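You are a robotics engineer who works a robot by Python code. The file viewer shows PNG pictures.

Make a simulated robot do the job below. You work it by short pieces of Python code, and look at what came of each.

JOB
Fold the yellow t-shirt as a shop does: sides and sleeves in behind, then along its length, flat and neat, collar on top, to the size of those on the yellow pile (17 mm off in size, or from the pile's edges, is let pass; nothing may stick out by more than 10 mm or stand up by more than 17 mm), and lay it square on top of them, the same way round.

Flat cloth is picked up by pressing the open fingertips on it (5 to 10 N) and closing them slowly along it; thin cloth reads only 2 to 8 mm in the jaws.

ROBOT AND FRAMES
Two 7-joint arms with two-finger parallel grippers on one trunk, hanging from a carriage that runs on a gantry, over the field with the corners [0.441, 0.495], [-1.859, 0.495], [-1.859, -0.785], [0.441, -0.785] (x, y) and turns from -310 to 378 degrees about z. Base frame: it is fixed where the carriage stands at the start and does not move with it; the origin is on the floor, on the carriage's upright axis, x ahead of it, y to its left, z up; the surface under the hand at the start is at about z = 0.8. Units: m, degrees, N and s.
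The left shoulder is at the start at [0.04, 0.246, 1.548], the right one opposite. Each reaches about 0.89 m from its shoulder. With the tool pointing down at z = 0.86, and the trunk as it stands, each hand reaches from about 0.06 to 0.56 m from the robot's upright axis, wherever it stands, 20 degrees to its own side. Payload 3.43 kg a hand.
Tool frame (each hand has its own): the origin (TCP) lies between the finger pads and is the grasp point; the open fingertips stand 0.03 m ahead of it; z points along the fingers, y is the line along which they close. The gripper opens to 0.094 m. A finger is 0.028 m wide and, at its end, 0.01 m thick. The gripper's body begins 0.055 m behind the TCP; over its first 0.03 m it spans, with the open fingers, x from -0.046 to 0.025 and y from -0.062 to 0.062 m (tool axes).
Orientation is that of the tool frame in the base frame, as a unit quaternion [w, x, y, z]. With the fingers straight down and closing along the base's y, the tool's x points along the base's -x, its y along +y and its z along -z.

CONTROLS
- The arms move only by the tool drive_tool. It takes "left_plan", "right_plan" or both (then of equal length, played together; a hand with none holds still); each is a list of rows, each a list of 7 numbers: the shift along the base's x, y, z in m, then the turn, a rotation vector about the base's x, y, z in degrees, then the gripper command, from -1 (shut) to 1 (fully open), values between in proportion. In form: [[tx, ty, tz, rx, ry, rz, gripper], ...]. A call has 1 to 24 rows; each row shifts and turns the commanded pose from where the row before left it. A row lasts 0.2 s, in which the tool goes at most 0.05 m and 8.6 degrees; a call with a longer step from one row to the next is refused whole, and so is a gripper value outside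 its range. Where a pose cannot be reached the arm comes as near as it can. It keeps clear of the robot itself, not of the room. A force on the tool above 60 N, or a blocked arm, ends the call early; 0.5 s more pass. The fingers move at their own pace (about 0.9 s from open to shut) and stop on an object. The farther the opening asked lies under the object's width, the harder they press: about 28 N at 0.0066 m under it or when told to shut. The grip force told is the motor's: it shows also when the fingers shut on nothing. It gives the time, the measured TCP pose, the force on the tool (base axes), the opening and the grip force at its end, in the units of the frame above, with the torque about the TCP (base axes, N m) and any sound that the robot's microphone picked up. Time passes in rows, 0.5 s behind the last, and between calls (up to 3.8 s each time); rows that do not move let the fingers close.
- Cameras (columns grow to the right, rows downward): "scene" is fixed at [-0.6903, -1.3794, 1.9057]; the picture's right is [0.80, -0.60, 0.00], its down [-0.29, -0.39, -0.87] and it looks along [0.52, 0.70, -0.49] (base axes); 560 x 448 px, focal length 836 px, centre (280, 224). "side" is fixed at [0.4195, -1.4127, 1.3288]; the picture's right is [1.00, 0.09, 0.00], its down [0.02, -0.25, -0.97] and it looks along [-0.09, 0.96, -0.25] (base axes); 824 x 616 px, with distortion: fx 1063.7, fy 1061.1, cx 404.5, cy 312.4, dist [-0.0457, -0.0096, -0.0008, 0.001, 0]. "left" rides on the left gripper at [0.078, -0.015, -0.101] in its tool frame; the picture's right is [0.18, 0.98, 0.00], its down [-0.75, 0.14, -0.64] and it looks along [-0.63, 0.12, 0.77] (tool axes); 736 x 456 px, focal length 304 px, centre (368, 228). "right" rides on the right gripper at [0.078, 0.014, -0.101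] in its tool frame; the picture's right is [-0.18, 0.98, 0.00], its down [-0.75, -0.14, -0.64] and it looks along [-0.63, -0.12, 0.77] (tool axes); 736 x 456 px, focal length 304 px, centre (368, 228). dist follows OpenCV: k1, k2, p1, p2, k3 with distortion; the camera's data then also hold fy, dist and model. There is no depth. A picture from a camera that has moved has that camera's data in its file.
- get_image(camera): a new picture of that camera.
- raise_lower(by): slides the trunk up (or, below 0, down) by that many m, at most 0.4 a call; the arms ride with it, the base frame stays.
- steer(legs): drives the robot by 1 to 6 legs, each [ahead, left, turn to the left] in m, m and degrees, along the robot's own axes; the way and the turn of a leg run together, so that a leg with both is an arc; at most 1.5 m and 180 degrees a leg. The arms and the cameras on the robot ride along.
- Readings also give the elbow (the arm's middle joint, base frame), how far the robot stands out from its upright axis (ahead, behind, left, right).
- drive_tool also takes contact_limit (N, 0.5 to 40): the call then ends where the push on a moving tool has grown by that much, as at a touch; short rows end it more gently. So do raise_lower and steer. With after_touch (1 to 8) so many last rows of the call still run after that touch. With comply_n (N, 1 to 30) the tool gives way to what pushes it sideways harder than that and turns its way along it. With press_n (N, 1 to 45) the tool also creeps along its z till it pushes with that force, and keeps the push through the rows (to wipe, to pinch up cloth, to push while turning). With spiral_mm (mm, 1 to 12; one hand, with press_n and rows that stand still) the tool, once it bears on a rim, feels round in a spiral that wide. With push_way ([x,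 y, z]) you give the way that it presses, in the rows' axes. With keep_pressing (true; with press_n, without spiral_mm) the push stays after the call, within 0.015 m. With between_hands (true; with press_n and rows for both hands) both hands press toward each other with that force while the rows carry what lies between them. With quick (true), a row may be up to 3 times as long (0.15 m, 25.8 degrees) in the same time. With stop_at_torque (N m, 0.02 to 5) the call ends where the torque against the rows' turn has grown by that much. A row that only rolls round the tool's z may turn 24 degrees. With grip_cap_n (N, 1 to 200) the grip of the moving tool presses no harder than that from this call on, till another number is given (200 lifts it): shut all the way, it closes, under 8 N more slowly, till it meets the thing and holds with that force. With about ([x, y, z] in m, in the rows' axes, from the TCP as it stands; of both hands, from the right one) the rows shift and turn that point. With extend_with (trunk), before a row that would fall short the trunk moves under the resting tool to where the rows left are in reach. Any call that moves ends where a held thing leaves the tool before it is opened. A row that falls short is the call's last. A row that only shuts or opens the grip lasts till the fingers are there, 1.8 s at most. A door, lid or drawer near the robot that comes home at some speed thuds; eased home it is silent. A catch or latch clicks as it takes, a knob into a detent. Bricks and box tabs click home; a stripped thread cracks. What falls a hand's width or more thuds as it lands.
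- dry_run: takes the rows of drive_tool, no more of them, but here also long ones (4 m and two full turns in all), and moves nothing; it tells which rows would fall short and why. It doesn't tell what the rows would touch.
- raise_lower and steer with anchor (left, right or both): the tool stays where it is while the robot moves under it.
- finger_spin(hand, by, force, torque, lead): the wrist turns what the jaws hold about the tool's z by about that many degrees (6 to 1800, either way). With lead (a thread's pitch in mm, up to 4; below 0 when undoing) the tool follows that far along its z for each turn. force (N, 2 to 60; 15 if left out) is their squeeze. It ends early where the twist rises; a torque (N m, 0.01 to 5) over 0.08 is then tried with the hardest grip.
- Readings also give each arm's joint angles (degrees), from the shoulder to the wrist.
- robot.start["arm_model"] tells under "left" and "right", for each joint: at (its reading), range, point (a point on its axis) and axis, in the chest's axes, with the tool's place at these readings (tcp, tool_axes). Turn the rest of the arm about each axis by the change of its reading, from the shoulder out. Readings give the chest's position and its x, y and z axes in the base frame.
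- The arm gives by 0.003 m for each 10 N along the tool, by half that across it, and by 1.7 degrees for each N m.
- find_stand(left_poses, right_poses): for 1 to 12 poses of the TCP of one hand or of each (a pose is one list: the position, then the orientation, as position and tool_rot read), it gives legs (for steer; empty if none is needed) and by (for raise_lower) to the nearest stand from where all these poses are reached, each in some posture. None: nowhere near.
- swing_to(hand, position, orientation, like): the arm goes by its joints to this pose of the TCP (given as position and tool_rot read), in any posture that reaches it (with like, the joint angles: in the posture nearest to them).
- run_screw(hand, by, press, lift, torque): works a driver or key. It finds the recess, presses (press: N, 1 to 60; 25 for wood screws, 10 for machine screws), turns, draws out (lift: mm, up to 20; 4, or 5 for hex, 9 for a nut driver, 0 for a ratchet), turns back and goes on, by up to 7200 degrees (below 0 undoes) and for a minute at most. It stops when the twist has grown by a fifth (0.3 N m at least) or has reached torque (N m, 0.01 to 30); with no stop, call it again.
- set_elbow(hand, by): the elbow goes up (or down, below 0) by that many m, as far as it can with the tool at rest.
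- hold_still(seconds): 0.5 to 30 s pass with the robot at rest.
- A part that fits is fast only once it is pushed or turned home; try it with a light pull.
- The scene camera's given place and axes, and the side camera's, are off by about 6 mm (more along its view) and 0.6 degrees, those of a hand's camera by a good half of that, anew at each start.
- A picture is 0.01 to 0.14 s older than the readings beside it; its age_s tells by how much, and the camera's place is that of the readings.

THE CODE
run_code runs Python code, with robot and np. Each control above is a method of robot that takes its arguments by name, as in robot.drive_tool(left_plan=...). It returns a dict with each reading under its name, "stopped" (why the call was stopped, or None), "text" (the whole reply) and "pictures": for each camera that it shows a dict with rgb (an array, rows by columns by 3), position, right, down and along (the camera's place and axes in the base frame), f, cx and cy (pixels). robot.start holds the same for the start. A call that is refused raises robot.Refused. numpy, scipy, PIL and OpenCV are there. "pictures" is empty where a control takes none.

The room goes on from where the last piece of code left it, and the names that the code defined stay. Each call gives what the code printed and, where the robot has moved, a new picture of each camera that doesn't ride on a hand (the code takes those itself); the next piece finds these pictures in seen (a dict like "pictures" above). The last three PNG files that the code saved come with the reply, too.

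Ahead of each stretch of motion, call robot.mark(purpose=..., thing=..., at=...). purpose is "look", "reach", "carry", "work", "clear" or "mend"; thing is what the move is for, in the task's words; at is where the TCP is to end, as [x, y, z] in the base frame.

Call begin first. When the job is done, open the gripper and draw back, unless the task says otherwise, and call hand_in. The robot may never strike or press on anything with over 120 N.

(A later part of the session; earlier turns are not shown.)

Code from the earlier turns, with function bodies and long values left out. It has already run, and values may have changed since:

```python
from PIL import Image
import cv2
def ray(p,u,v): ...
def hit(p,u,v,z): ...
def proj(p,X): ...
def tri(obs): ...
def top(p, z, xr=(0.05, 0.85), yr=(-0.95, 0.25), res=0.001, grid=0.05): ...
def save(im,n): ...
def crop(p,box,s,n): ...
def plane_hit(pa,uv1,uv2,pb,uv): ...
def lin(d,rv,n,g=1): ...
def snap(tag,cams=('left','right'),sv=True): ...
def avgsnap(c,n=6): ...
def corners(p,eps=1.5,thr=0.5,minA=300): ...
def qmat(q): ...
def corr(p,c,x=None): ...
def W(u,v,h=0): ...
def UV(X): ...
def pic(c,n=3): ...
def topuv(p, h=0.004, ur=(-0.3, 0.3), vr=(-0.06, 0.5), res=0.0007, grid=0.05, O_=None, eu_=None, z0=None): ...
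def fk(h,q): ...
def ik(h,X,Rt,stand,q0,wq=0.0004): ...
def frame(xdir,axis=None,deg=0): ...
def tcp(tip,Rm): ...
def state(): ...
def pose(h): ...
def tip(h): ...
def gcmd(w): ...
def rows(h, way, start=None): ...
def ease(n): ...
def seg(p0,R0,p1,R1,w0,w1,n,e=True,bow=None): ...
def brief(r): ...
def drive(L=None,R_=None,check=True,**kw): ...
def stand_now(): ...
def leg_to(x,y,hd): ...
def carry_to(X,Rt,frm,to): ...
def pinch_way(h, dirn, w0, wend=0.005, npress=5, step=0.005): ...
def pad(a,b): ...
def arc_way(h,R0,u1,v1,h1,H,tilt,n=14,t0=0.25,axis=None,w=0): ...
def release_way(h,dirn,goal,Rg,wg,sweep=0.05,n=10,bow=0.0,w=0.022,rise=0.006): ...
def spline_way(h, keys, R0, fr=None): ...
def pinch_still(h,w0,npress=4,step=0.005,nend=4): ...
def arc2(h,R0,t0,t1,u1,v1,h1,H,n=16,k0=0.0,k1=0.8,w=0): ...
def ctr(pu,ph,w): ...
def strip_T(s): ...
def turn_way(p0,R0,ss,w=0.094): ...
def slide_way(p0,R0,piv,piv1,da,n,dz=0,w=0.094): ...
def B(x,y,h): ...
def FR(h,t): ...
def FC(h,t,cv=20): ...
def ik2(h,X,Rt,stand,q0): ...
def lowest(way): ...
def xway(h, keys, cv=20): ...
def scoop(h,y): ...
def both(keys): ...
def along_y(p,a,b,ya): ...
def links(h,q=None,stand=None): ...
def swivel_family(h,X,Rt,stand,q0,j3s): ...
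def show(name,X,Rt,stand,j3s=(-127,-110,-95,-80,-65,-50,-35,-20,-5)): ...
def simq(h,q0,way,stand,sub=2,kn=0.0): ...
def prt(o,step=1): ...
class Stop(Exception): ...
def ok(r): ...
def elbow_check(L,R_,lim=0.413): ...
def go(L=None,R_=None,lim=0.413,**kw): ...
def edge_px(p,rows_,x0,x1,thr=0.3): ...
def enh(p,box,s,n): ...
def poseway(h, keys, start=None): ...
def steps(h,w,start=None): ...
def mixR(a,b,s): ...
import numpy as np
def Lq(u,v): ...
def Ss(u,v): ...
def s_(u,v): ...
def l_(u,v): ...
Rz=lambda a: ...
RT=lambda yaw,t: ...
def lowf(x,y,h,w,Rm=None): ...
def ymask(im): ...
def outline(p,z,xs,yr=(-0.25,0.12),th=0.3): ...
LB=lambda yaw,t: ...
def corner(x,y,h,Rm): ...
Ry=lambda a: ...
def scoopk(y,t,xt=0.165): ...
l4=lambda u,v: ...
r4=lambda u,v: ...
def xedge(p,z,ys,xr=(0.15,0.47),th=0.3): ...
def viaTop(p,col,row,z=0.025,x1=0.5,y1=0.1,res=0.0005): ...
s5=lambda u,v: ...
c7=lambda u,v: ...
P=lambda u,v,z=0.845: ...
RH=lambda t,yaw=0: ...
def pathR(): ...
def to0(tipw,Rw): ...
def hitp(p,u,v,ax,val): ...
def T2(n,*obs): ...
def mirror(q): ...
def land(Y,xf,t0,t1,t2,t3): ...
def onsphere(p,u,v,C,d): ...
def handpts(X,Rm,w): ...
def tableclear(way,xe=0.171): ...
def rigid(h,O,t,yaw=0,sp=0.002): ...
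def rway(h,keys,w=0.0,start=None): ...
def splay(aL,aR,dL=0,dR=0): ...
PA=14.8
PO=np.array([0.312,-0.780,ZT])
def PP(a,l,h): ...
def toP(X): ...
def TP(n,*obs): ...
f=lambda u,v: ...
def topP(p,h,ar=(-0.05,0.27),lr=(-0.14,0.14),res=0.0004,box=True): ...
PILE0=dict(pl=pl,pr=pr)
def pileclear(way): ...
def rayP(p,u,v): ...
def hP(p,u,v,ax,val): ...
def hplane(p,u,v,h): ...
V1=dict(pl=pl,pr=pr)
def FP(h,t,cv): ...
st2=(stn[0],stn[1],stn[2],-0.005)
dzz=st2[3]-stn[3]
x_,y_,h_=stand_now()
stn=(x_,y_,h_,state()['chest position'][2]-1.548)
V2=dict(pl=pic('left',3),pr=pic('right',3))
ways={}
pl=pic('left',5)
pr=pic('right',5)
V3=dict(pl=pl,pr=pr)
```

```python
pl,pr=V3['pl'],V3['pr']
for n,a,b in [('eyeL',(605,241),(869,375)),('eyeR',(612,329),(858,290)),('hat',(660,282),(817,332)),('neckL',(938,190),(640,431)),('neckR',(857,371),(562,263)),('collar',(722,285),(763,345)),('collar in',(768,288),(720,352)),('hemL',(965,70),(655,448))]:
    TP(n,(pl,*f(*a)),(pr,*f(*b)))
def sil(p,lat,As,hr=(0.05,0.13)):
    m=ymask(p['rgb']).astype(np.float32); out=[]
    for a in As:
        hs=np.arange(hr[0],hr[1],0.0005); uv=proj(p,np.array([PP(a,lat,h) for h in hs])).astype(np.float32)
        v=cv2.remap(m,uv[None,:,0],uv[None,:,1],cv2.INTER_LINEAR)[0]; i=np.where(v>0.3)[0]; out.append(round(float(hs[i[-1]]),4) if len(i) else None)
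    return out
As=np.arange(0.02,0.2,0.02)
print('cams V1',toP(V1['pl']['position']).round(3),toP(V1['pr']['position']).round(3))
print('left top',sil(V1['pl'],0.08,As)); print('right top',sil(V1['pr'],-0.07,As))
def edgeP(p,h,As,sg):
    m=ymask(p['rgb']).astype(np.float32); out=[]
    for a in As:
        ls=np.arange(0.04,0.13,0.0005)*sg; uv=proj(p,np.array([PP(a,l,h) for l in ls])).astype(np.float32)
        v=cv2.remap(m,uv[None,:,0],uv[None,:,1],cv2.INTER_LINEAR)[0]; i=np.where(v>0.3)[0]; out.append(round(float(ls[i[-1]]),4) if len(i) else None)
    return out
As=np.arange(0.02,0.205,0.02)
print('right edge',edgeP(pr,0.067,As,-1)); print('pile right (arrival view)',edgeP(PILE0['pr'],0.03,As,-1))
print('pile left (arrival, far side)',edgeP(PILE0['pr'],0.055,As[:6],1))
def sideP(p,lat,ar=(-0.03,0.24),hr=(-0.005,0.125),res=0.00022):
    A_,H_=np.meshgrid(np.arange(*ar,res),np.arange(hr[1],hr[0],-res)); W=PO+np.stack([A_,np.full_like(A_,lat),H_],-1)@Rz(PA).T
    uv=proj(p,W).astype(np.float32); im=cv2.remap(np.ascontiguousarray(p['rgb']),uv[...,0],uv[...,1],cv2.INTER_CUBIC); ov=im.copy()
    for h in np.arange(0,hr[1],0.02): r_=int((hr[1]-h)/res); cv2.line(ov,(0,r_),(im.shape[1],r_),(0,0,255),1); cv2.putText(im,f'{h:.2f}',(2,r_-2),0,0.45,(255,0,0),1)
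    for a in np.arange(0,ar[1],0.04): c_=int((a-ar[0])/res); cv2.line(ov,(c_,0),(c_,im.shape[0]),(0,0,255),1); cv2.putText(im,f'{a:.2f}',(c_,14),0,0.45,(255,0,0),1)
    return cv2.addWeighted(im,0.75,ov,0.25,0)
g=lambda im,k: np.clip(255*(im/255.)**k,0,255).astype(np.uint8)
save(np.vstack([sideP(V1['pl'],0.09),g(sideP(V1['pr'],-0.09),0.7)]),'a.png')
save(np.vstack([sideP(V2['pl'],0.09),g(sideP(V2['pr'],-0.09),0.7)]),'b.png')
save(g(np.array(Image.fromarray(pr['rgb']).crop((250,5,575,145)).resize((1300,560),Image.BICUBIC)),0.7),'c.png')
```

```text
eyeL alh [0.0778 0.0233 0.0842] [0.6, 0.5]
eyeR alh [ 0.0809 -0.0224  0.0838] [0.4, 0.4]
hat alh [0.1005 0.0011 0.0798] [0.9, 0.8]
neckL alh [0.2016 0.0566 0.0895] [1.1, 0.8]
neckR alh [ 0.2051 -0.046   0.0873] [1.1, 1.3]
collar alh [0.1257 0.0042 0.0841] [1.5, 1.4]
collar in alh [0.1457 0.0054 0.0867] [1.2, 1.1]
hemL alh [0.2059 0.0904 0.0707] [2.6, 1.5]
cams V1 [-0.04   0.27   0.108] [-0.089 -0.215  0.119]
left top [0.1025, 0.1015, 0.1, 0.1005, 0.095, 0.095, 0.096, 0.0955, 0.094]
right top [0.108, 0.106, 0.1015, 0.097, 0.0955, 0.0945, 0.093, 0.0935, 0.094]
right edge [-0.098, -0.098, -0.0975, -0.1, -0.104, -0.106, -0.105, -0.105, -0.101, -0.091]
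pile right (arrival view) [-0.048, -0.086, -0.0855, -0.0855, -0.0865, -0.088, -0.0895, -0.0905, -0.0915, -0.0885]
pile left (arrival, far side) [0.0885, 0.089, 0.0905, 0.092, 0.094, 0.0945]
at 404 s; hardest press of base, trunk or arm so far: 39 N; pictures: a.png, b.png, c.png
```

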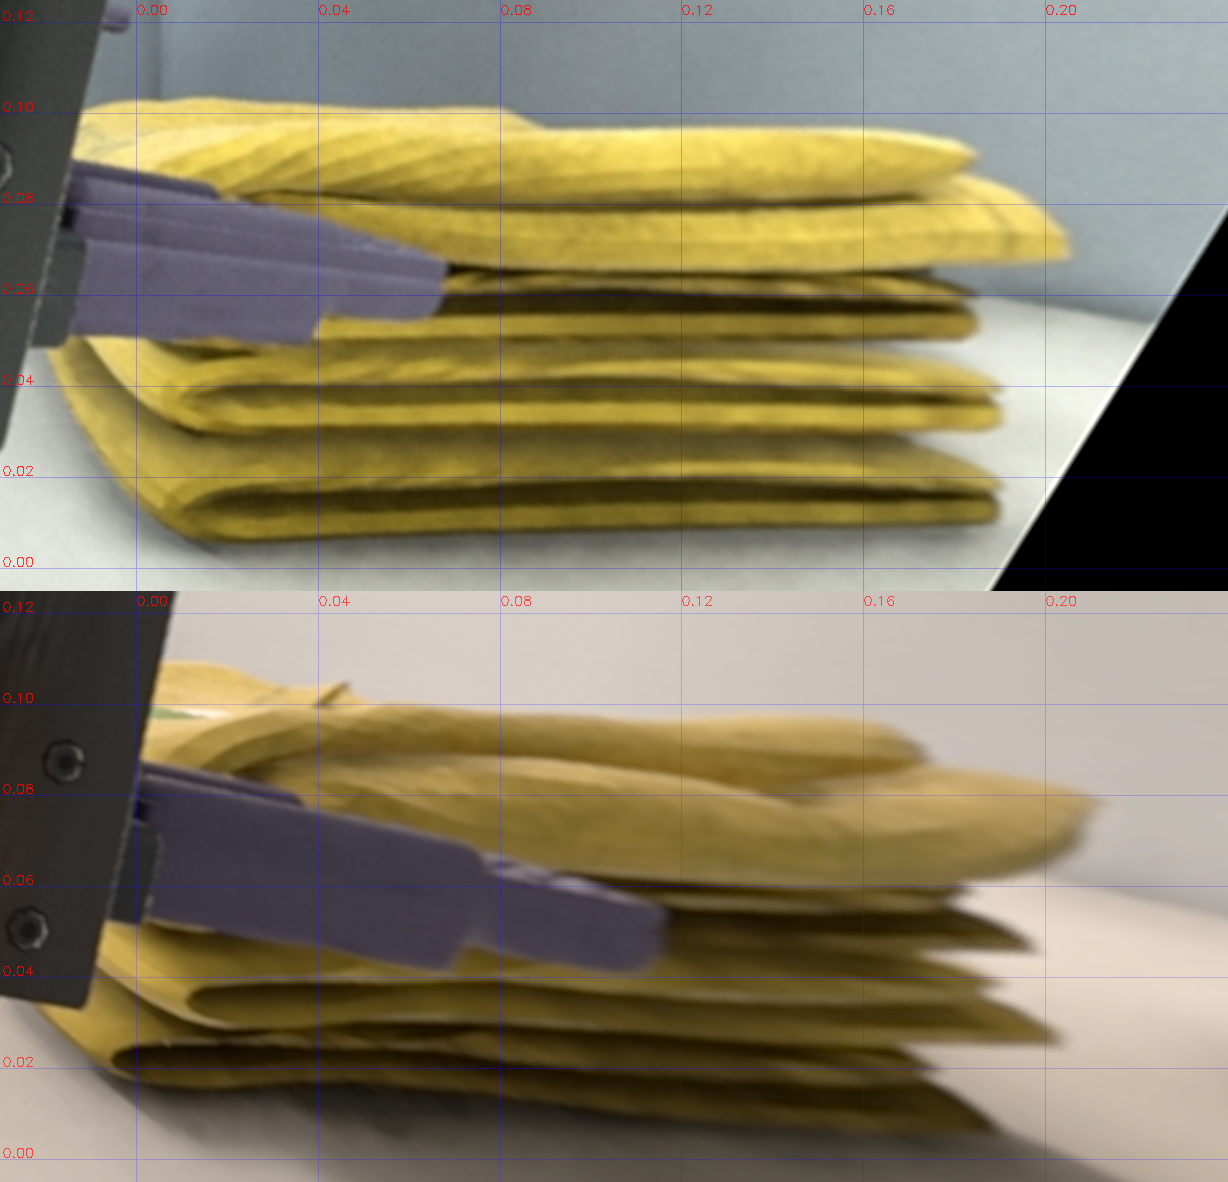

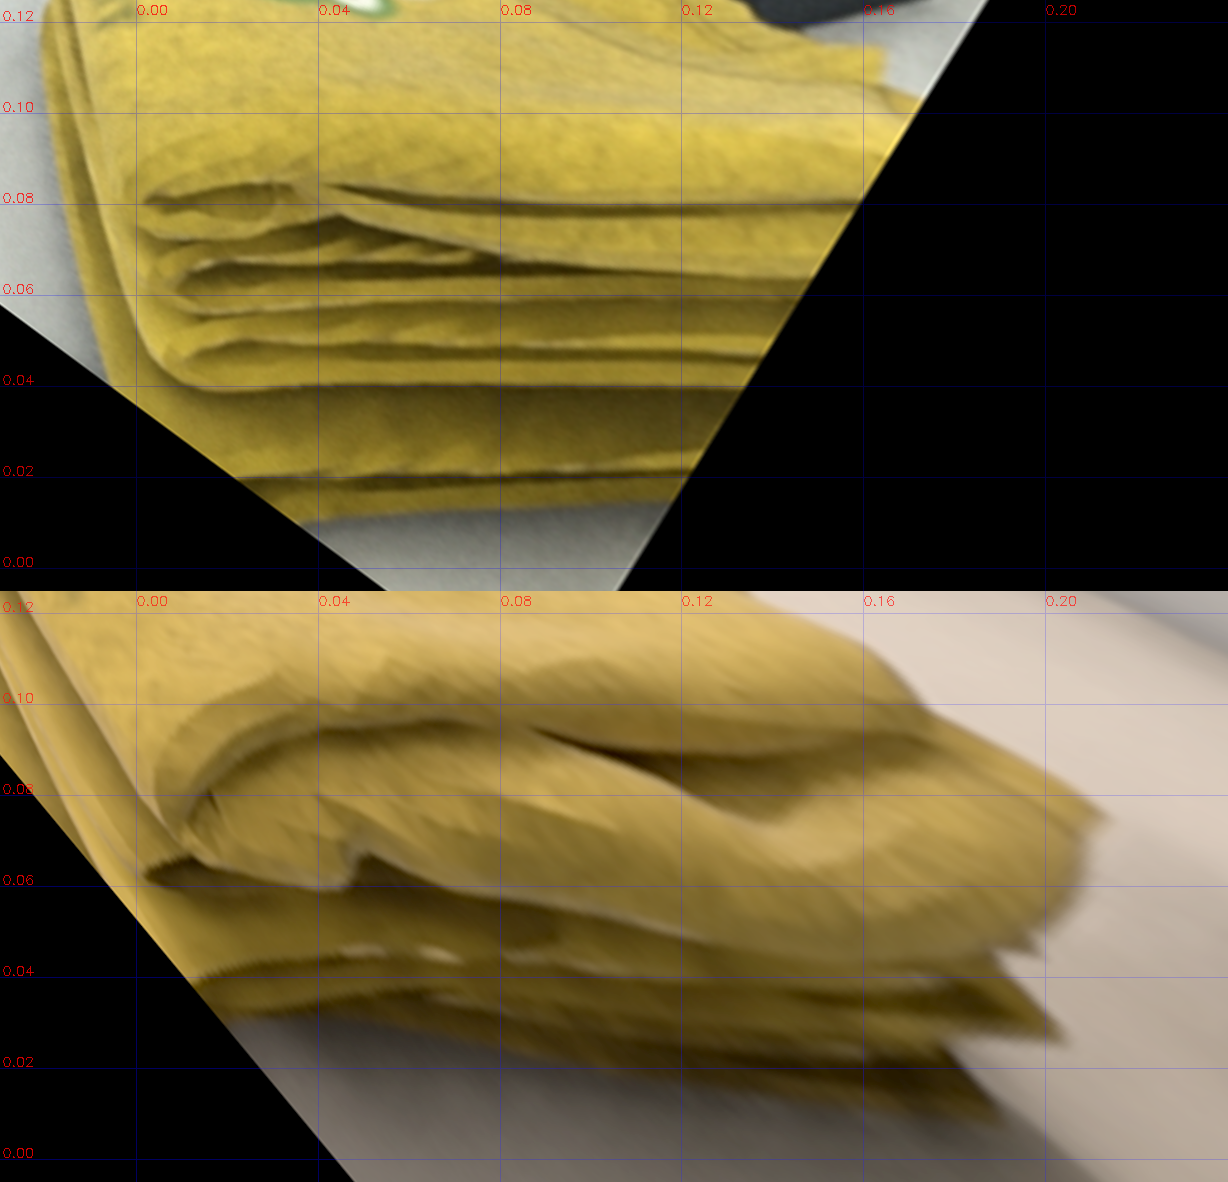

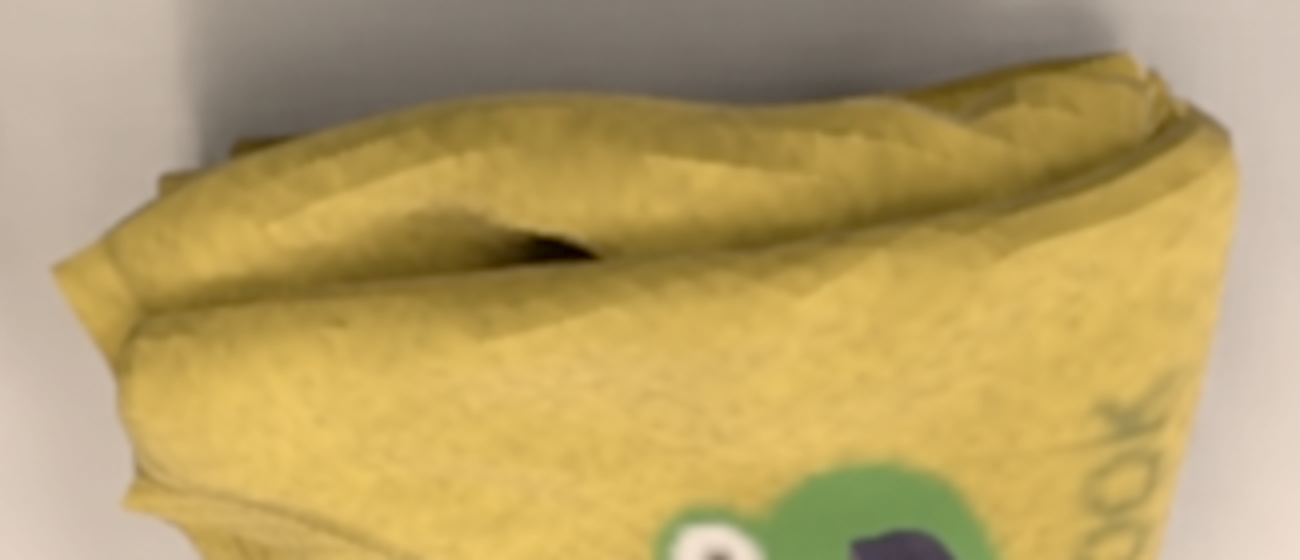

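```python
RL_=FP('left',0,12); RR_=FP('right',0,8)
def corner(a,l,h,Rm=None):
    # place the fingertips' inner lower corner of the right hand
    Rm=RR_ if Rm is None else Rm
    return PP(a,l,h)+0.014*Rm[:,0]
wL=poseway('left',[0.094,(5,PP(0.122,0.069,0.112),RL_,0.06),(8,PP(0.125,0.068,0.086),RL_,0.055),(10,PP(0.125,0.066,0.081),RL_,0.055),(21,PP(0.125,0.066,0.081),RL_,0.055)])
wR=poseway('right',[0.092,(5,corner(0.122,-0.112,0.115),RR_,0.055),(9,corner(0.125,-0.116,0.062),RR_,0.048),(11,corner(0.125,-0.110,0.058),RR_,0.048),(13,corner(0.125,-0.100,0.061),RR_,0.048),(15,corner(0.125,-0.092,0.067),RR_,0.048),(17,corner(0.125,-0.085,0.073),RR_,0.048),(19,corner(0.125,-0.080,0.080),RR_,0.048),(21,corner(0.125,-0.079,0.085),RR_,0.048)])
print(steps('left',wL),steps('right',wR)); print(pileclear(wR)); print(toP(wR[10][0]+0.03*RR_[:,2]))
robot.mark(purpose="work",thing="right side of the folded yellow t-shirt, to tuck it in",at=[float(v) for v in wR[-1][0].round(3)])
r=go(wL,wR)
pl=pic('left',4); pr=pic('right',4)
Image.fromarray(pl['rgb']).resize((1472,912),Image.BICUBIC).save('a.png'); save(g(np.array(Image.fromarray(pr['rgb']).resize((1472,912),Image.BICUBIC)),0.75),'b.png')
print(toP(tip('left')),toP(tip('right')),toP(pr['position']))
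print('right edge',edgeP(pr,0.069,As,-1))
```

```text
(np.float64(0.0187), np.float64(2.37)) (np.float64(0.0224), np.float64(2.41))
[0.102 0.09  0.078 0.065 0.053 0.042 0.025 0.021 0.021 0.019 0.015 0.01  0.005 0.006 0.009 0.012 0.015 0.015 0.018 0.021 0.023]
[ 0.125  -0.1239  0.0561]
  sim left elbow x max 0.104 j2 min -0.4 err 0.0 end [ -6.   1. -18.  83. -25. -69. -29.]
  sim right elbow x max 0.221 j2 min 11.7 err 0.0 end [ 22.  12. -39.  62. -61. -54. -19.]
t 408.3 stopped None
  left tip uvh [-0.08   -0.3712  0.0808] tcp [0.4151, -0.6785, 0.9092] F [-1.2, 0.2, 0.7] open 0.054 grip 0.3 q [-5.4, 1.5, -18.4, 83.3, -24.7, -68.4, -28.2]
  right tip uvh [-0.0599 -0.5285  0.0825] tcp [0.4584, -0.8417, 0.9112] F [0.7, 1.0, -1.0] open 0.0477 grip 0.2 q [22.9, 11.9, -40.0, 61.6, -60.6, -53.8, -18.4]
  stand [0.0445, -0.722, -4.9] [0.0477, -0.7182, 1.5411]
  > left joints allow a turn about the tool's z of: [270.0, -60.0]
  > right joints allow a turn about the tool's z of: [190.0, -220.0]
  > hardest press of base, trunk or arm so far: 39 N
  > stops so far: 4, the hardest at 80 N
  elbows [0.106, -0.477, 1.201] [0.215, -1.03, 1.241]
[0.1258 0.0657 0.0808] [ 0.1258 -0.0929  0.0825] [ 0.11   -0.1894  0.2026]
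right edge [-0.0965, -0.112, -0.1125, -0.113, -0.1155, -0.118, -0.1195, -0.121, -0.1095, -0.0725]
at 409 s; hardest press of base, trunk or arm so far: 39 N; pictures: scene, side, a.png, b.png
```

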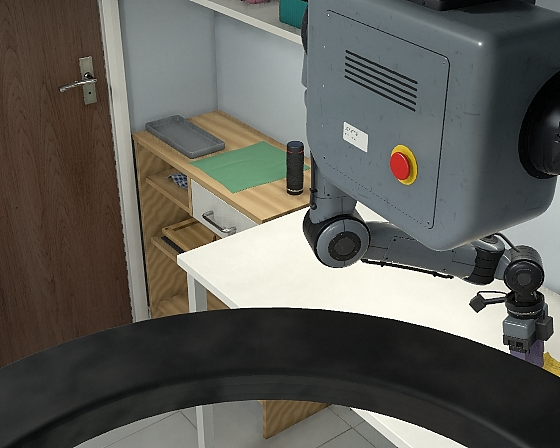

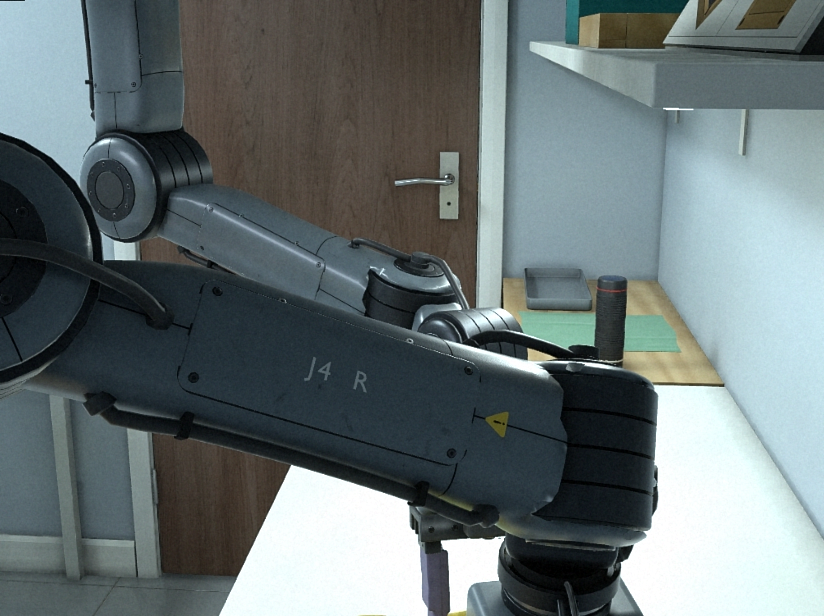

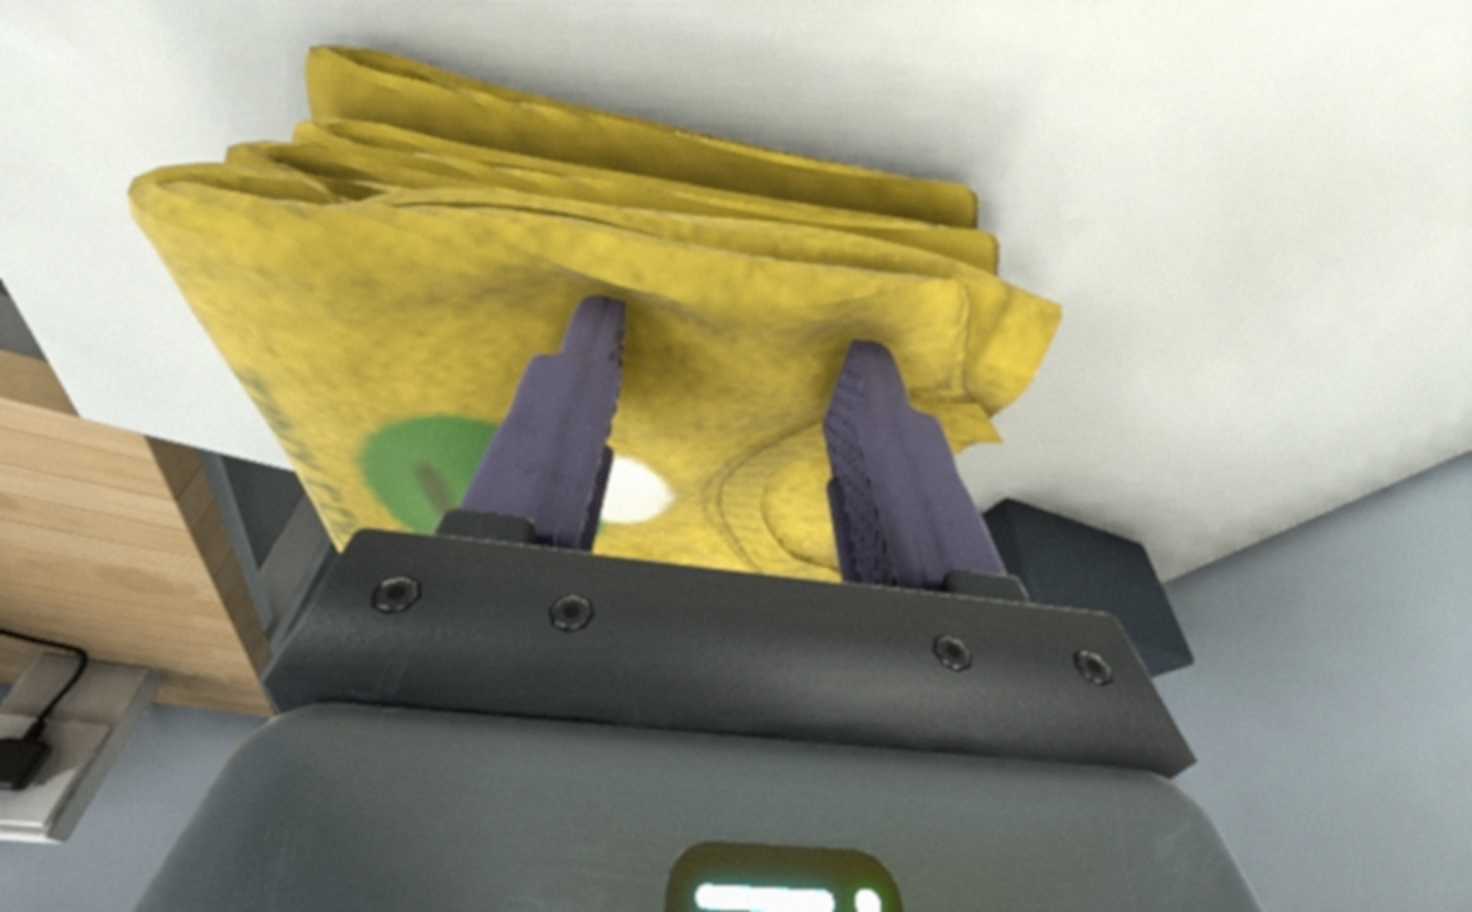

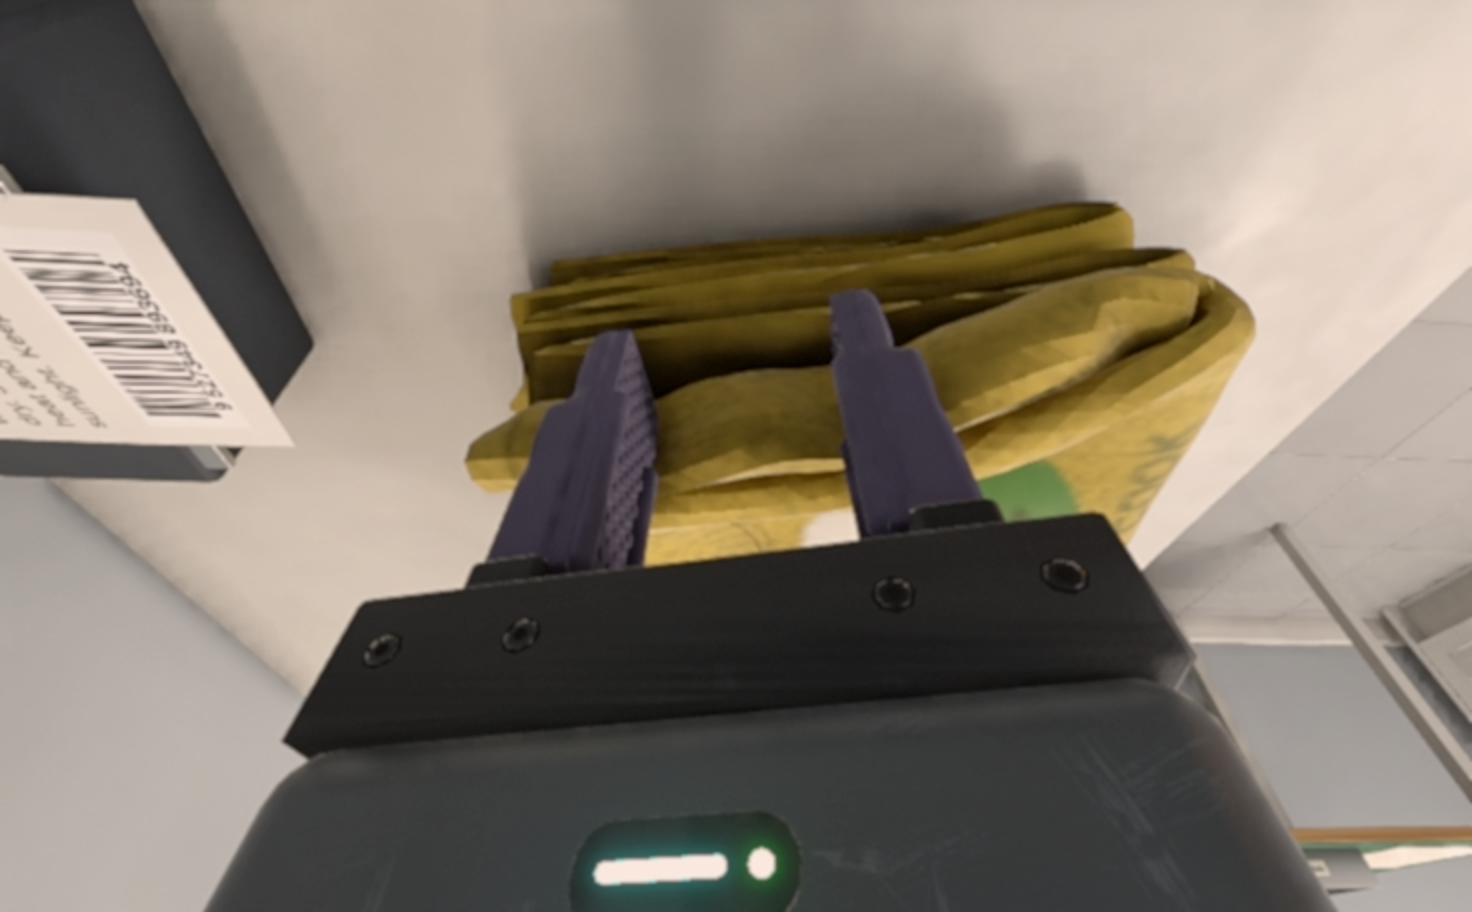

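```python
print('mouth',hP(pl,*f(432,485),2,0.084),'before',hP(V3['pl'],*f(513,274),2,0.084))
print('hat edge',hP(pl,*f(675,497),2,0.081),'before',hP(V3['pl'],*f(700,283),2,0.081))
for n,(u,v) in dict(hemcorner=(468,465),rollbottom=(740,372),rolltop=(740,478),foldR=(1200,275),piletop=(760,325)).items():
    print(n,[hP(pr,*f(u,v),1,l) for l in (-0.08,-0.09)])
V4=dict(pl=pl,pr=pr)
save(g(np.array(Image.fromarray(pr['rgb']).crop((220,85,640,290)).resize((1470,717),Image.BICUBIC)),0.6),'a.png')
save(np.hstack([topP(pl,0.08,lr=(-0.13,0.13)),g(topP(pr,0.08,lr=(-0.13,0.13)),0.7)]),'b.png')
```

```text
mouth [ 0.0427 -0.0009  0.084 ] before [0.043  0.0062 0.084 ]
hat edge [0.1182 0.0048 0.081 ] before [0.1182 0.0021 0.081 ]
hemcorner [array([ 0.2007, -0.08  ,  0.0922]), array([ 0.1924, -0.09  ,  0.1023])]
rollbottom [array([ 0.1253, -0.08  ,  0.071 ]), array([ 0.1239, -0.09  ,  0.083 ])]
rolltop [array([ 0.1264, -0.08  ,  0.1096]), array([ 0.1249, -0.09  ,  0.1181])]
foldR [array([-0.0003, -0.08  ,  0.0602]), array([ 0.0098, -0.09  ,  0.0732])]
piletop [array([ 0.1186, -0.08  ,  0.0507]), array([ 0.1178, -0.09  ,  0.0646])]
at 409 s; hardest press of base, trunk or arm so far: 39 N; pictures: a.png, b.png
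```

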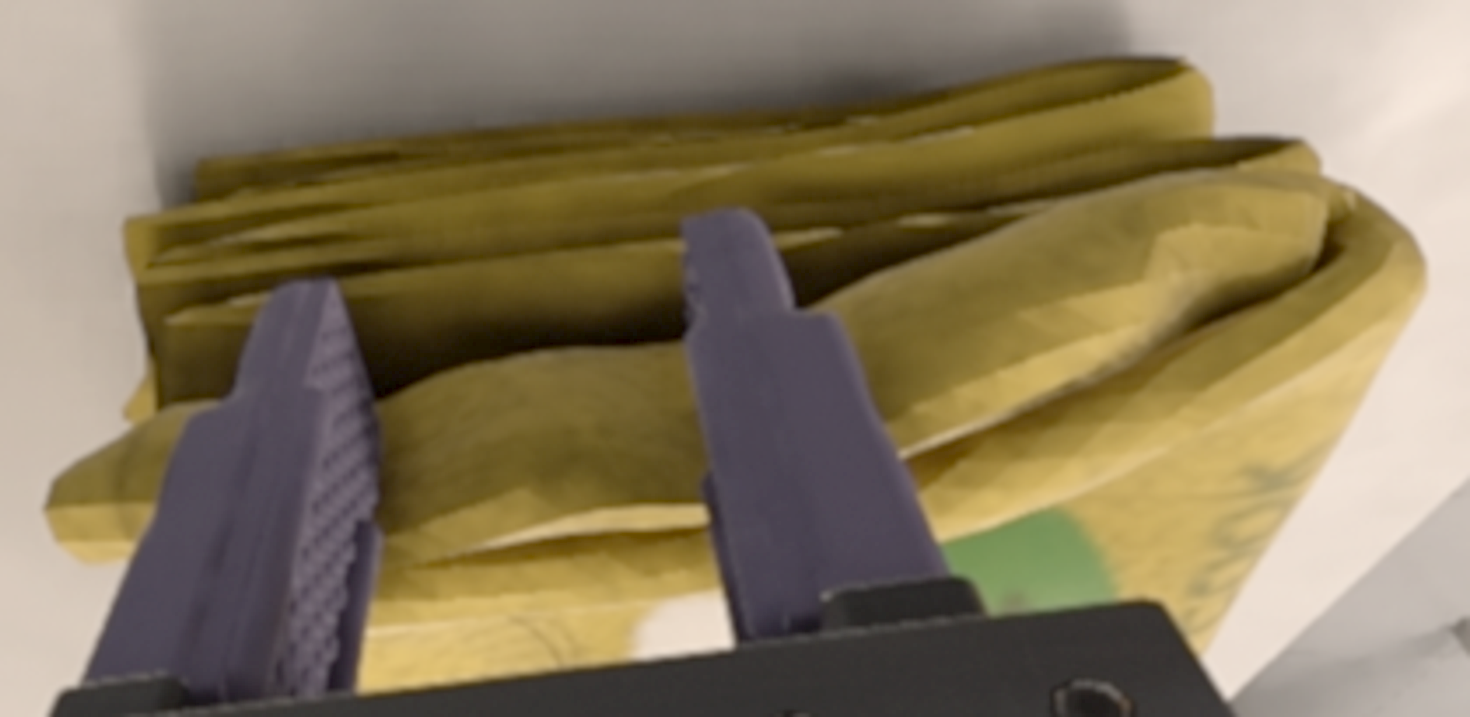

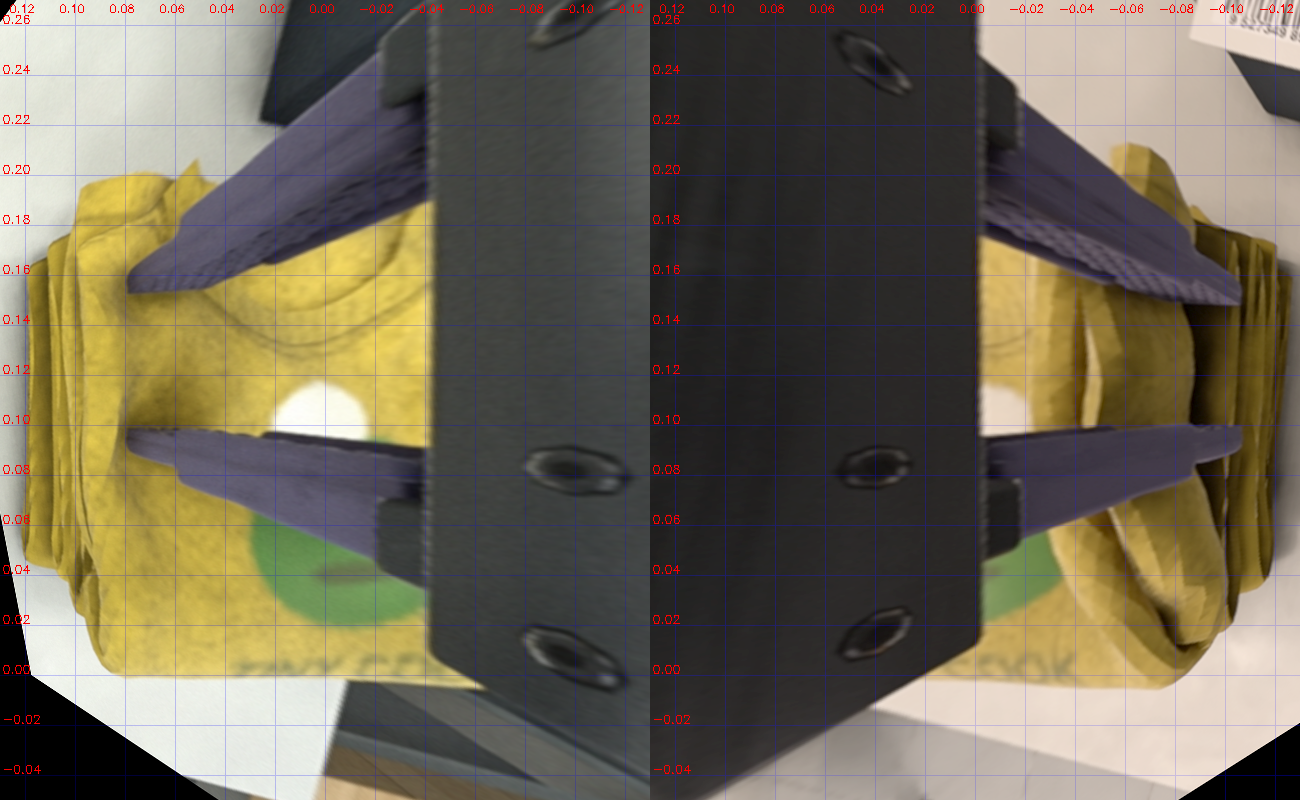

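```python
wR=poseway('right',[0.048,(3,corner(0.125,-0.078,0.075),RR_,0.048),(6,corner(0.125,-0.079,0.066),RR_,0.048)])
print(pileclear(wR))
r=go(None,wR)
pl=pic('left',4); pr=pic('right',4)
save(g(np.array(Image.fromarray(pr['rgb']).crop((200,60,680,290)).resize((1440,690),Image.BICUBIC)),0.6),'a.png')
save(np.hstack([topP(pl,0.08,lr=(-0.13,0.13)),g(topP(pr,0.07,lr=(-0.13,0.13)),0.7)]),'b.png')
```

```text
[0.019 0.016 0.013 0.011 0.011 0.008]
  sim right elbow x max 0.217 j2 min 11.3 err 0.0 end [ 23.  11. -42.  58. -56. -51. -22.]
t 414.9 stopped None
  left tip uvh [-0.08   -0.3713  0.0808] tcp [0.4151, -0.6786, 0.9092] F [-1.0, 0.1, 0.7] open 0.054 grip 0.1 q [-5.4, 1.5, -18.4, 83.3, -24.7, -68.4, -28.2]
  right tip uvh [-0.0604 -0.5279  0.0647] tcp [0.4578, -0.8412, 0.8934] F [1.5, 2.3, 2.2] open 0.048 grip 0.3 q [23.4, 11.3, -41.9, 58.0, -56.1, -51.5, -21.4]
  stand [0.0445, -0.722, -4.9] [0.0476, -0.7182, 1.5412]
  > right joints allow a turn about the tool's z of: [180.0, -220.0]
  > hardest press of base, trunk or arm so far: 39 N
  > stops so far: 4, the hardest at 80 N
  elbows [0.106, -0.477, 1.201] [0.217, -1.026, 1.242]
at 416 s; hardest press of base, trunk or arm so far: 39 N; pictures: scene, side, a.png, b.png
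```

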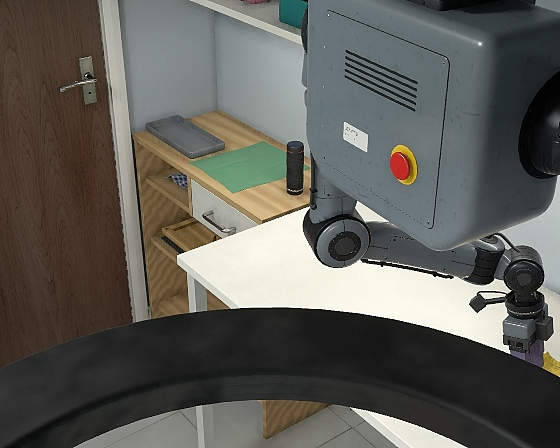

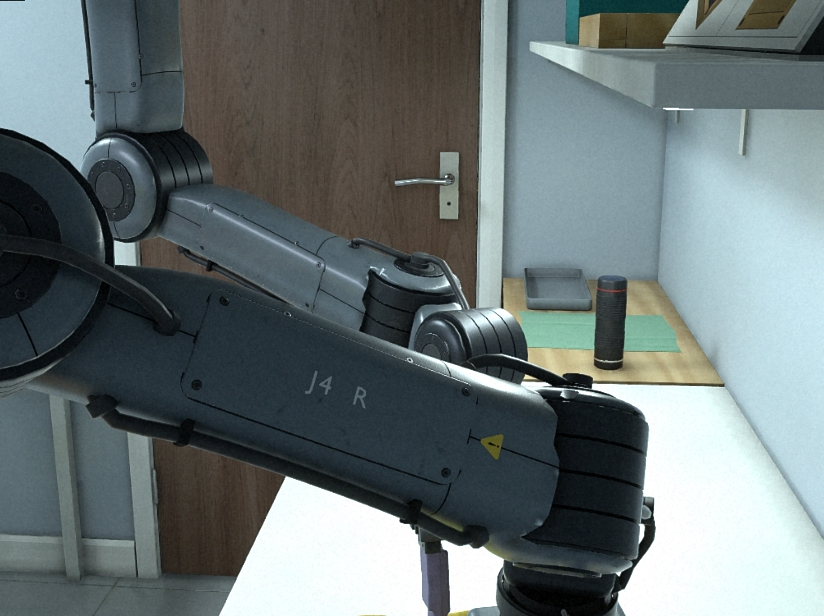

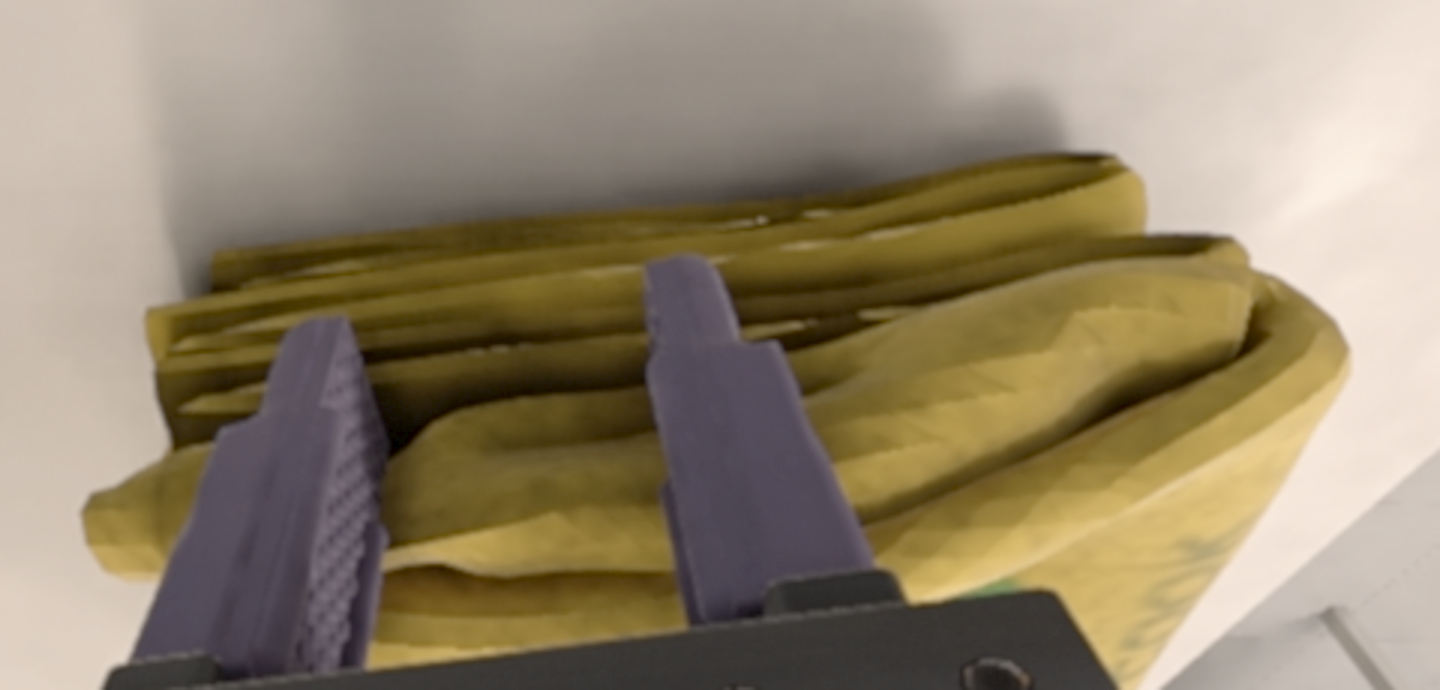

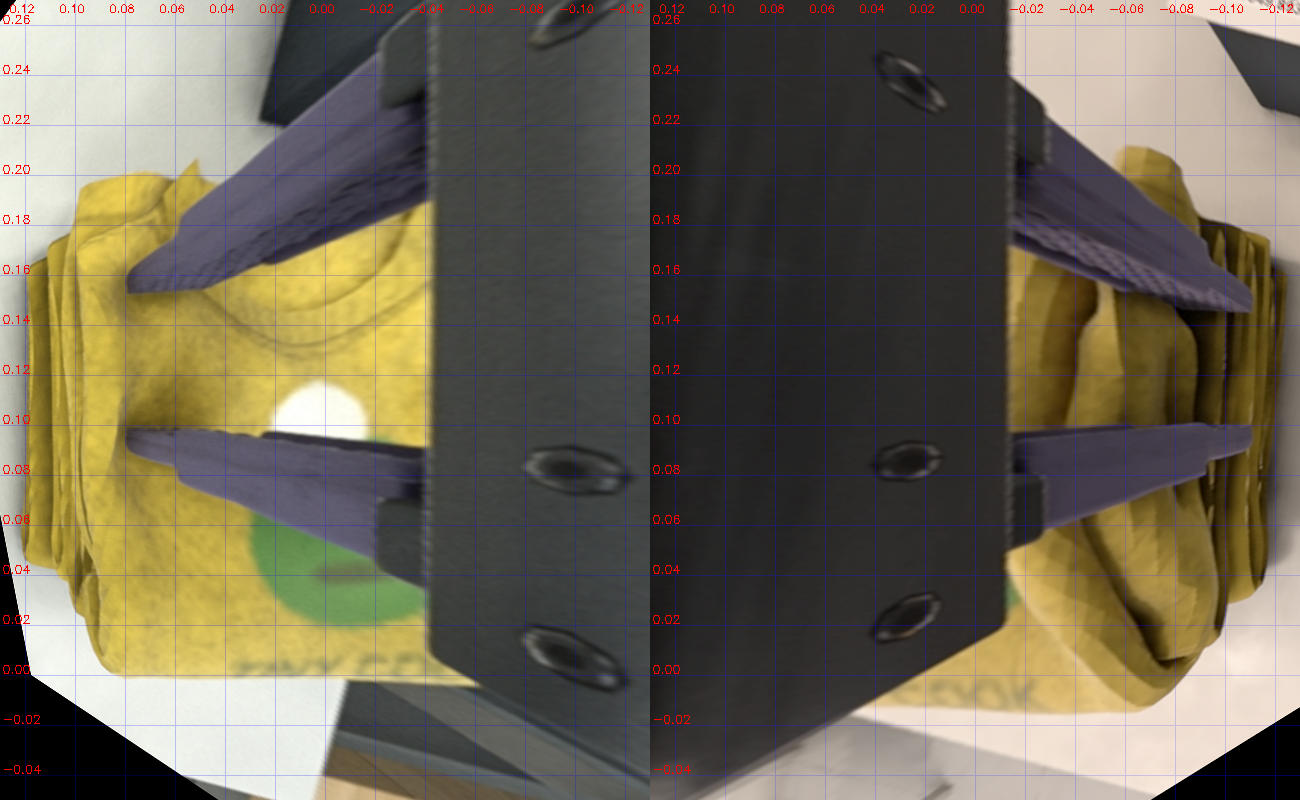

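```python
wR=poseway('right',[0.048,(4,corner(0.125,-0.104,0.067),RR_,0.048),(6,corner(0.125,-0.113,0.082),RR_,0.055),(10,corner(0.125,-0.085,0.135),RR_,0.07)])
r=go(None,wR)
pl=pic('left',4); pr=pic('right',4); V5=dict(pl=pl,pr=pr)
save(g(np.array(Image.fromarray(pr['rgb']).crop((200,40,680,290)).resize((1440,750),Image.BICUBIC)),0.6),'a.png')
save(np.hstack([topP(pl,0.08,lr=(-0.13,0.13)),g(topP(pr,0.068,lr=(-0.13,0.13)),0.7)]),'b.png')
print(toP(pr['position']))
```

```text
sim right elbow x max 0.219 j2 min 11.9 err 0.0 end [ 23.  13. -35.  70. -75. -58.  -6.]
t 422.4 stopped None
  left tip uvh [-0.0801 -0.3714  0.0808] tcp [0.415, -0.6787, 0.9092] F [-0.7, 0.7, 0.2] open 0.054 grip 0.1 q [-5.4, 1.5, -18.4, 83.3, -24.7, -68.5, -28.1]
  right tip uvh [-0.0601 -0.5355  0.1325] tcp [0.459, -0.8487, 0.9612] F [0.3, 1.3, 0.1] open 0.0699 grip 0.1 q [22.1, 12.5, -33.7, 70.5, -75.1, -59.0, -7.4]
  stand [0.0445, -0.722, -4.9] [0.0476, -0.7182, 1.5409]
  > right joints allow a turn about the tool's z of: [280.0, -230.0]
  > hardest press of base, trunk or arm so far: 39 N
  > stops so far: 4, the hardest at 80 N
  elbows [0.106, -0.477, 1.201] [0.212, -1.036, 1.241]
[ 0.1085 -0.196   0.2525]
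at 423 s; hardest press of base, trunk or arm so far: 39 N; pictures: scene, side, a.png, b.png
```

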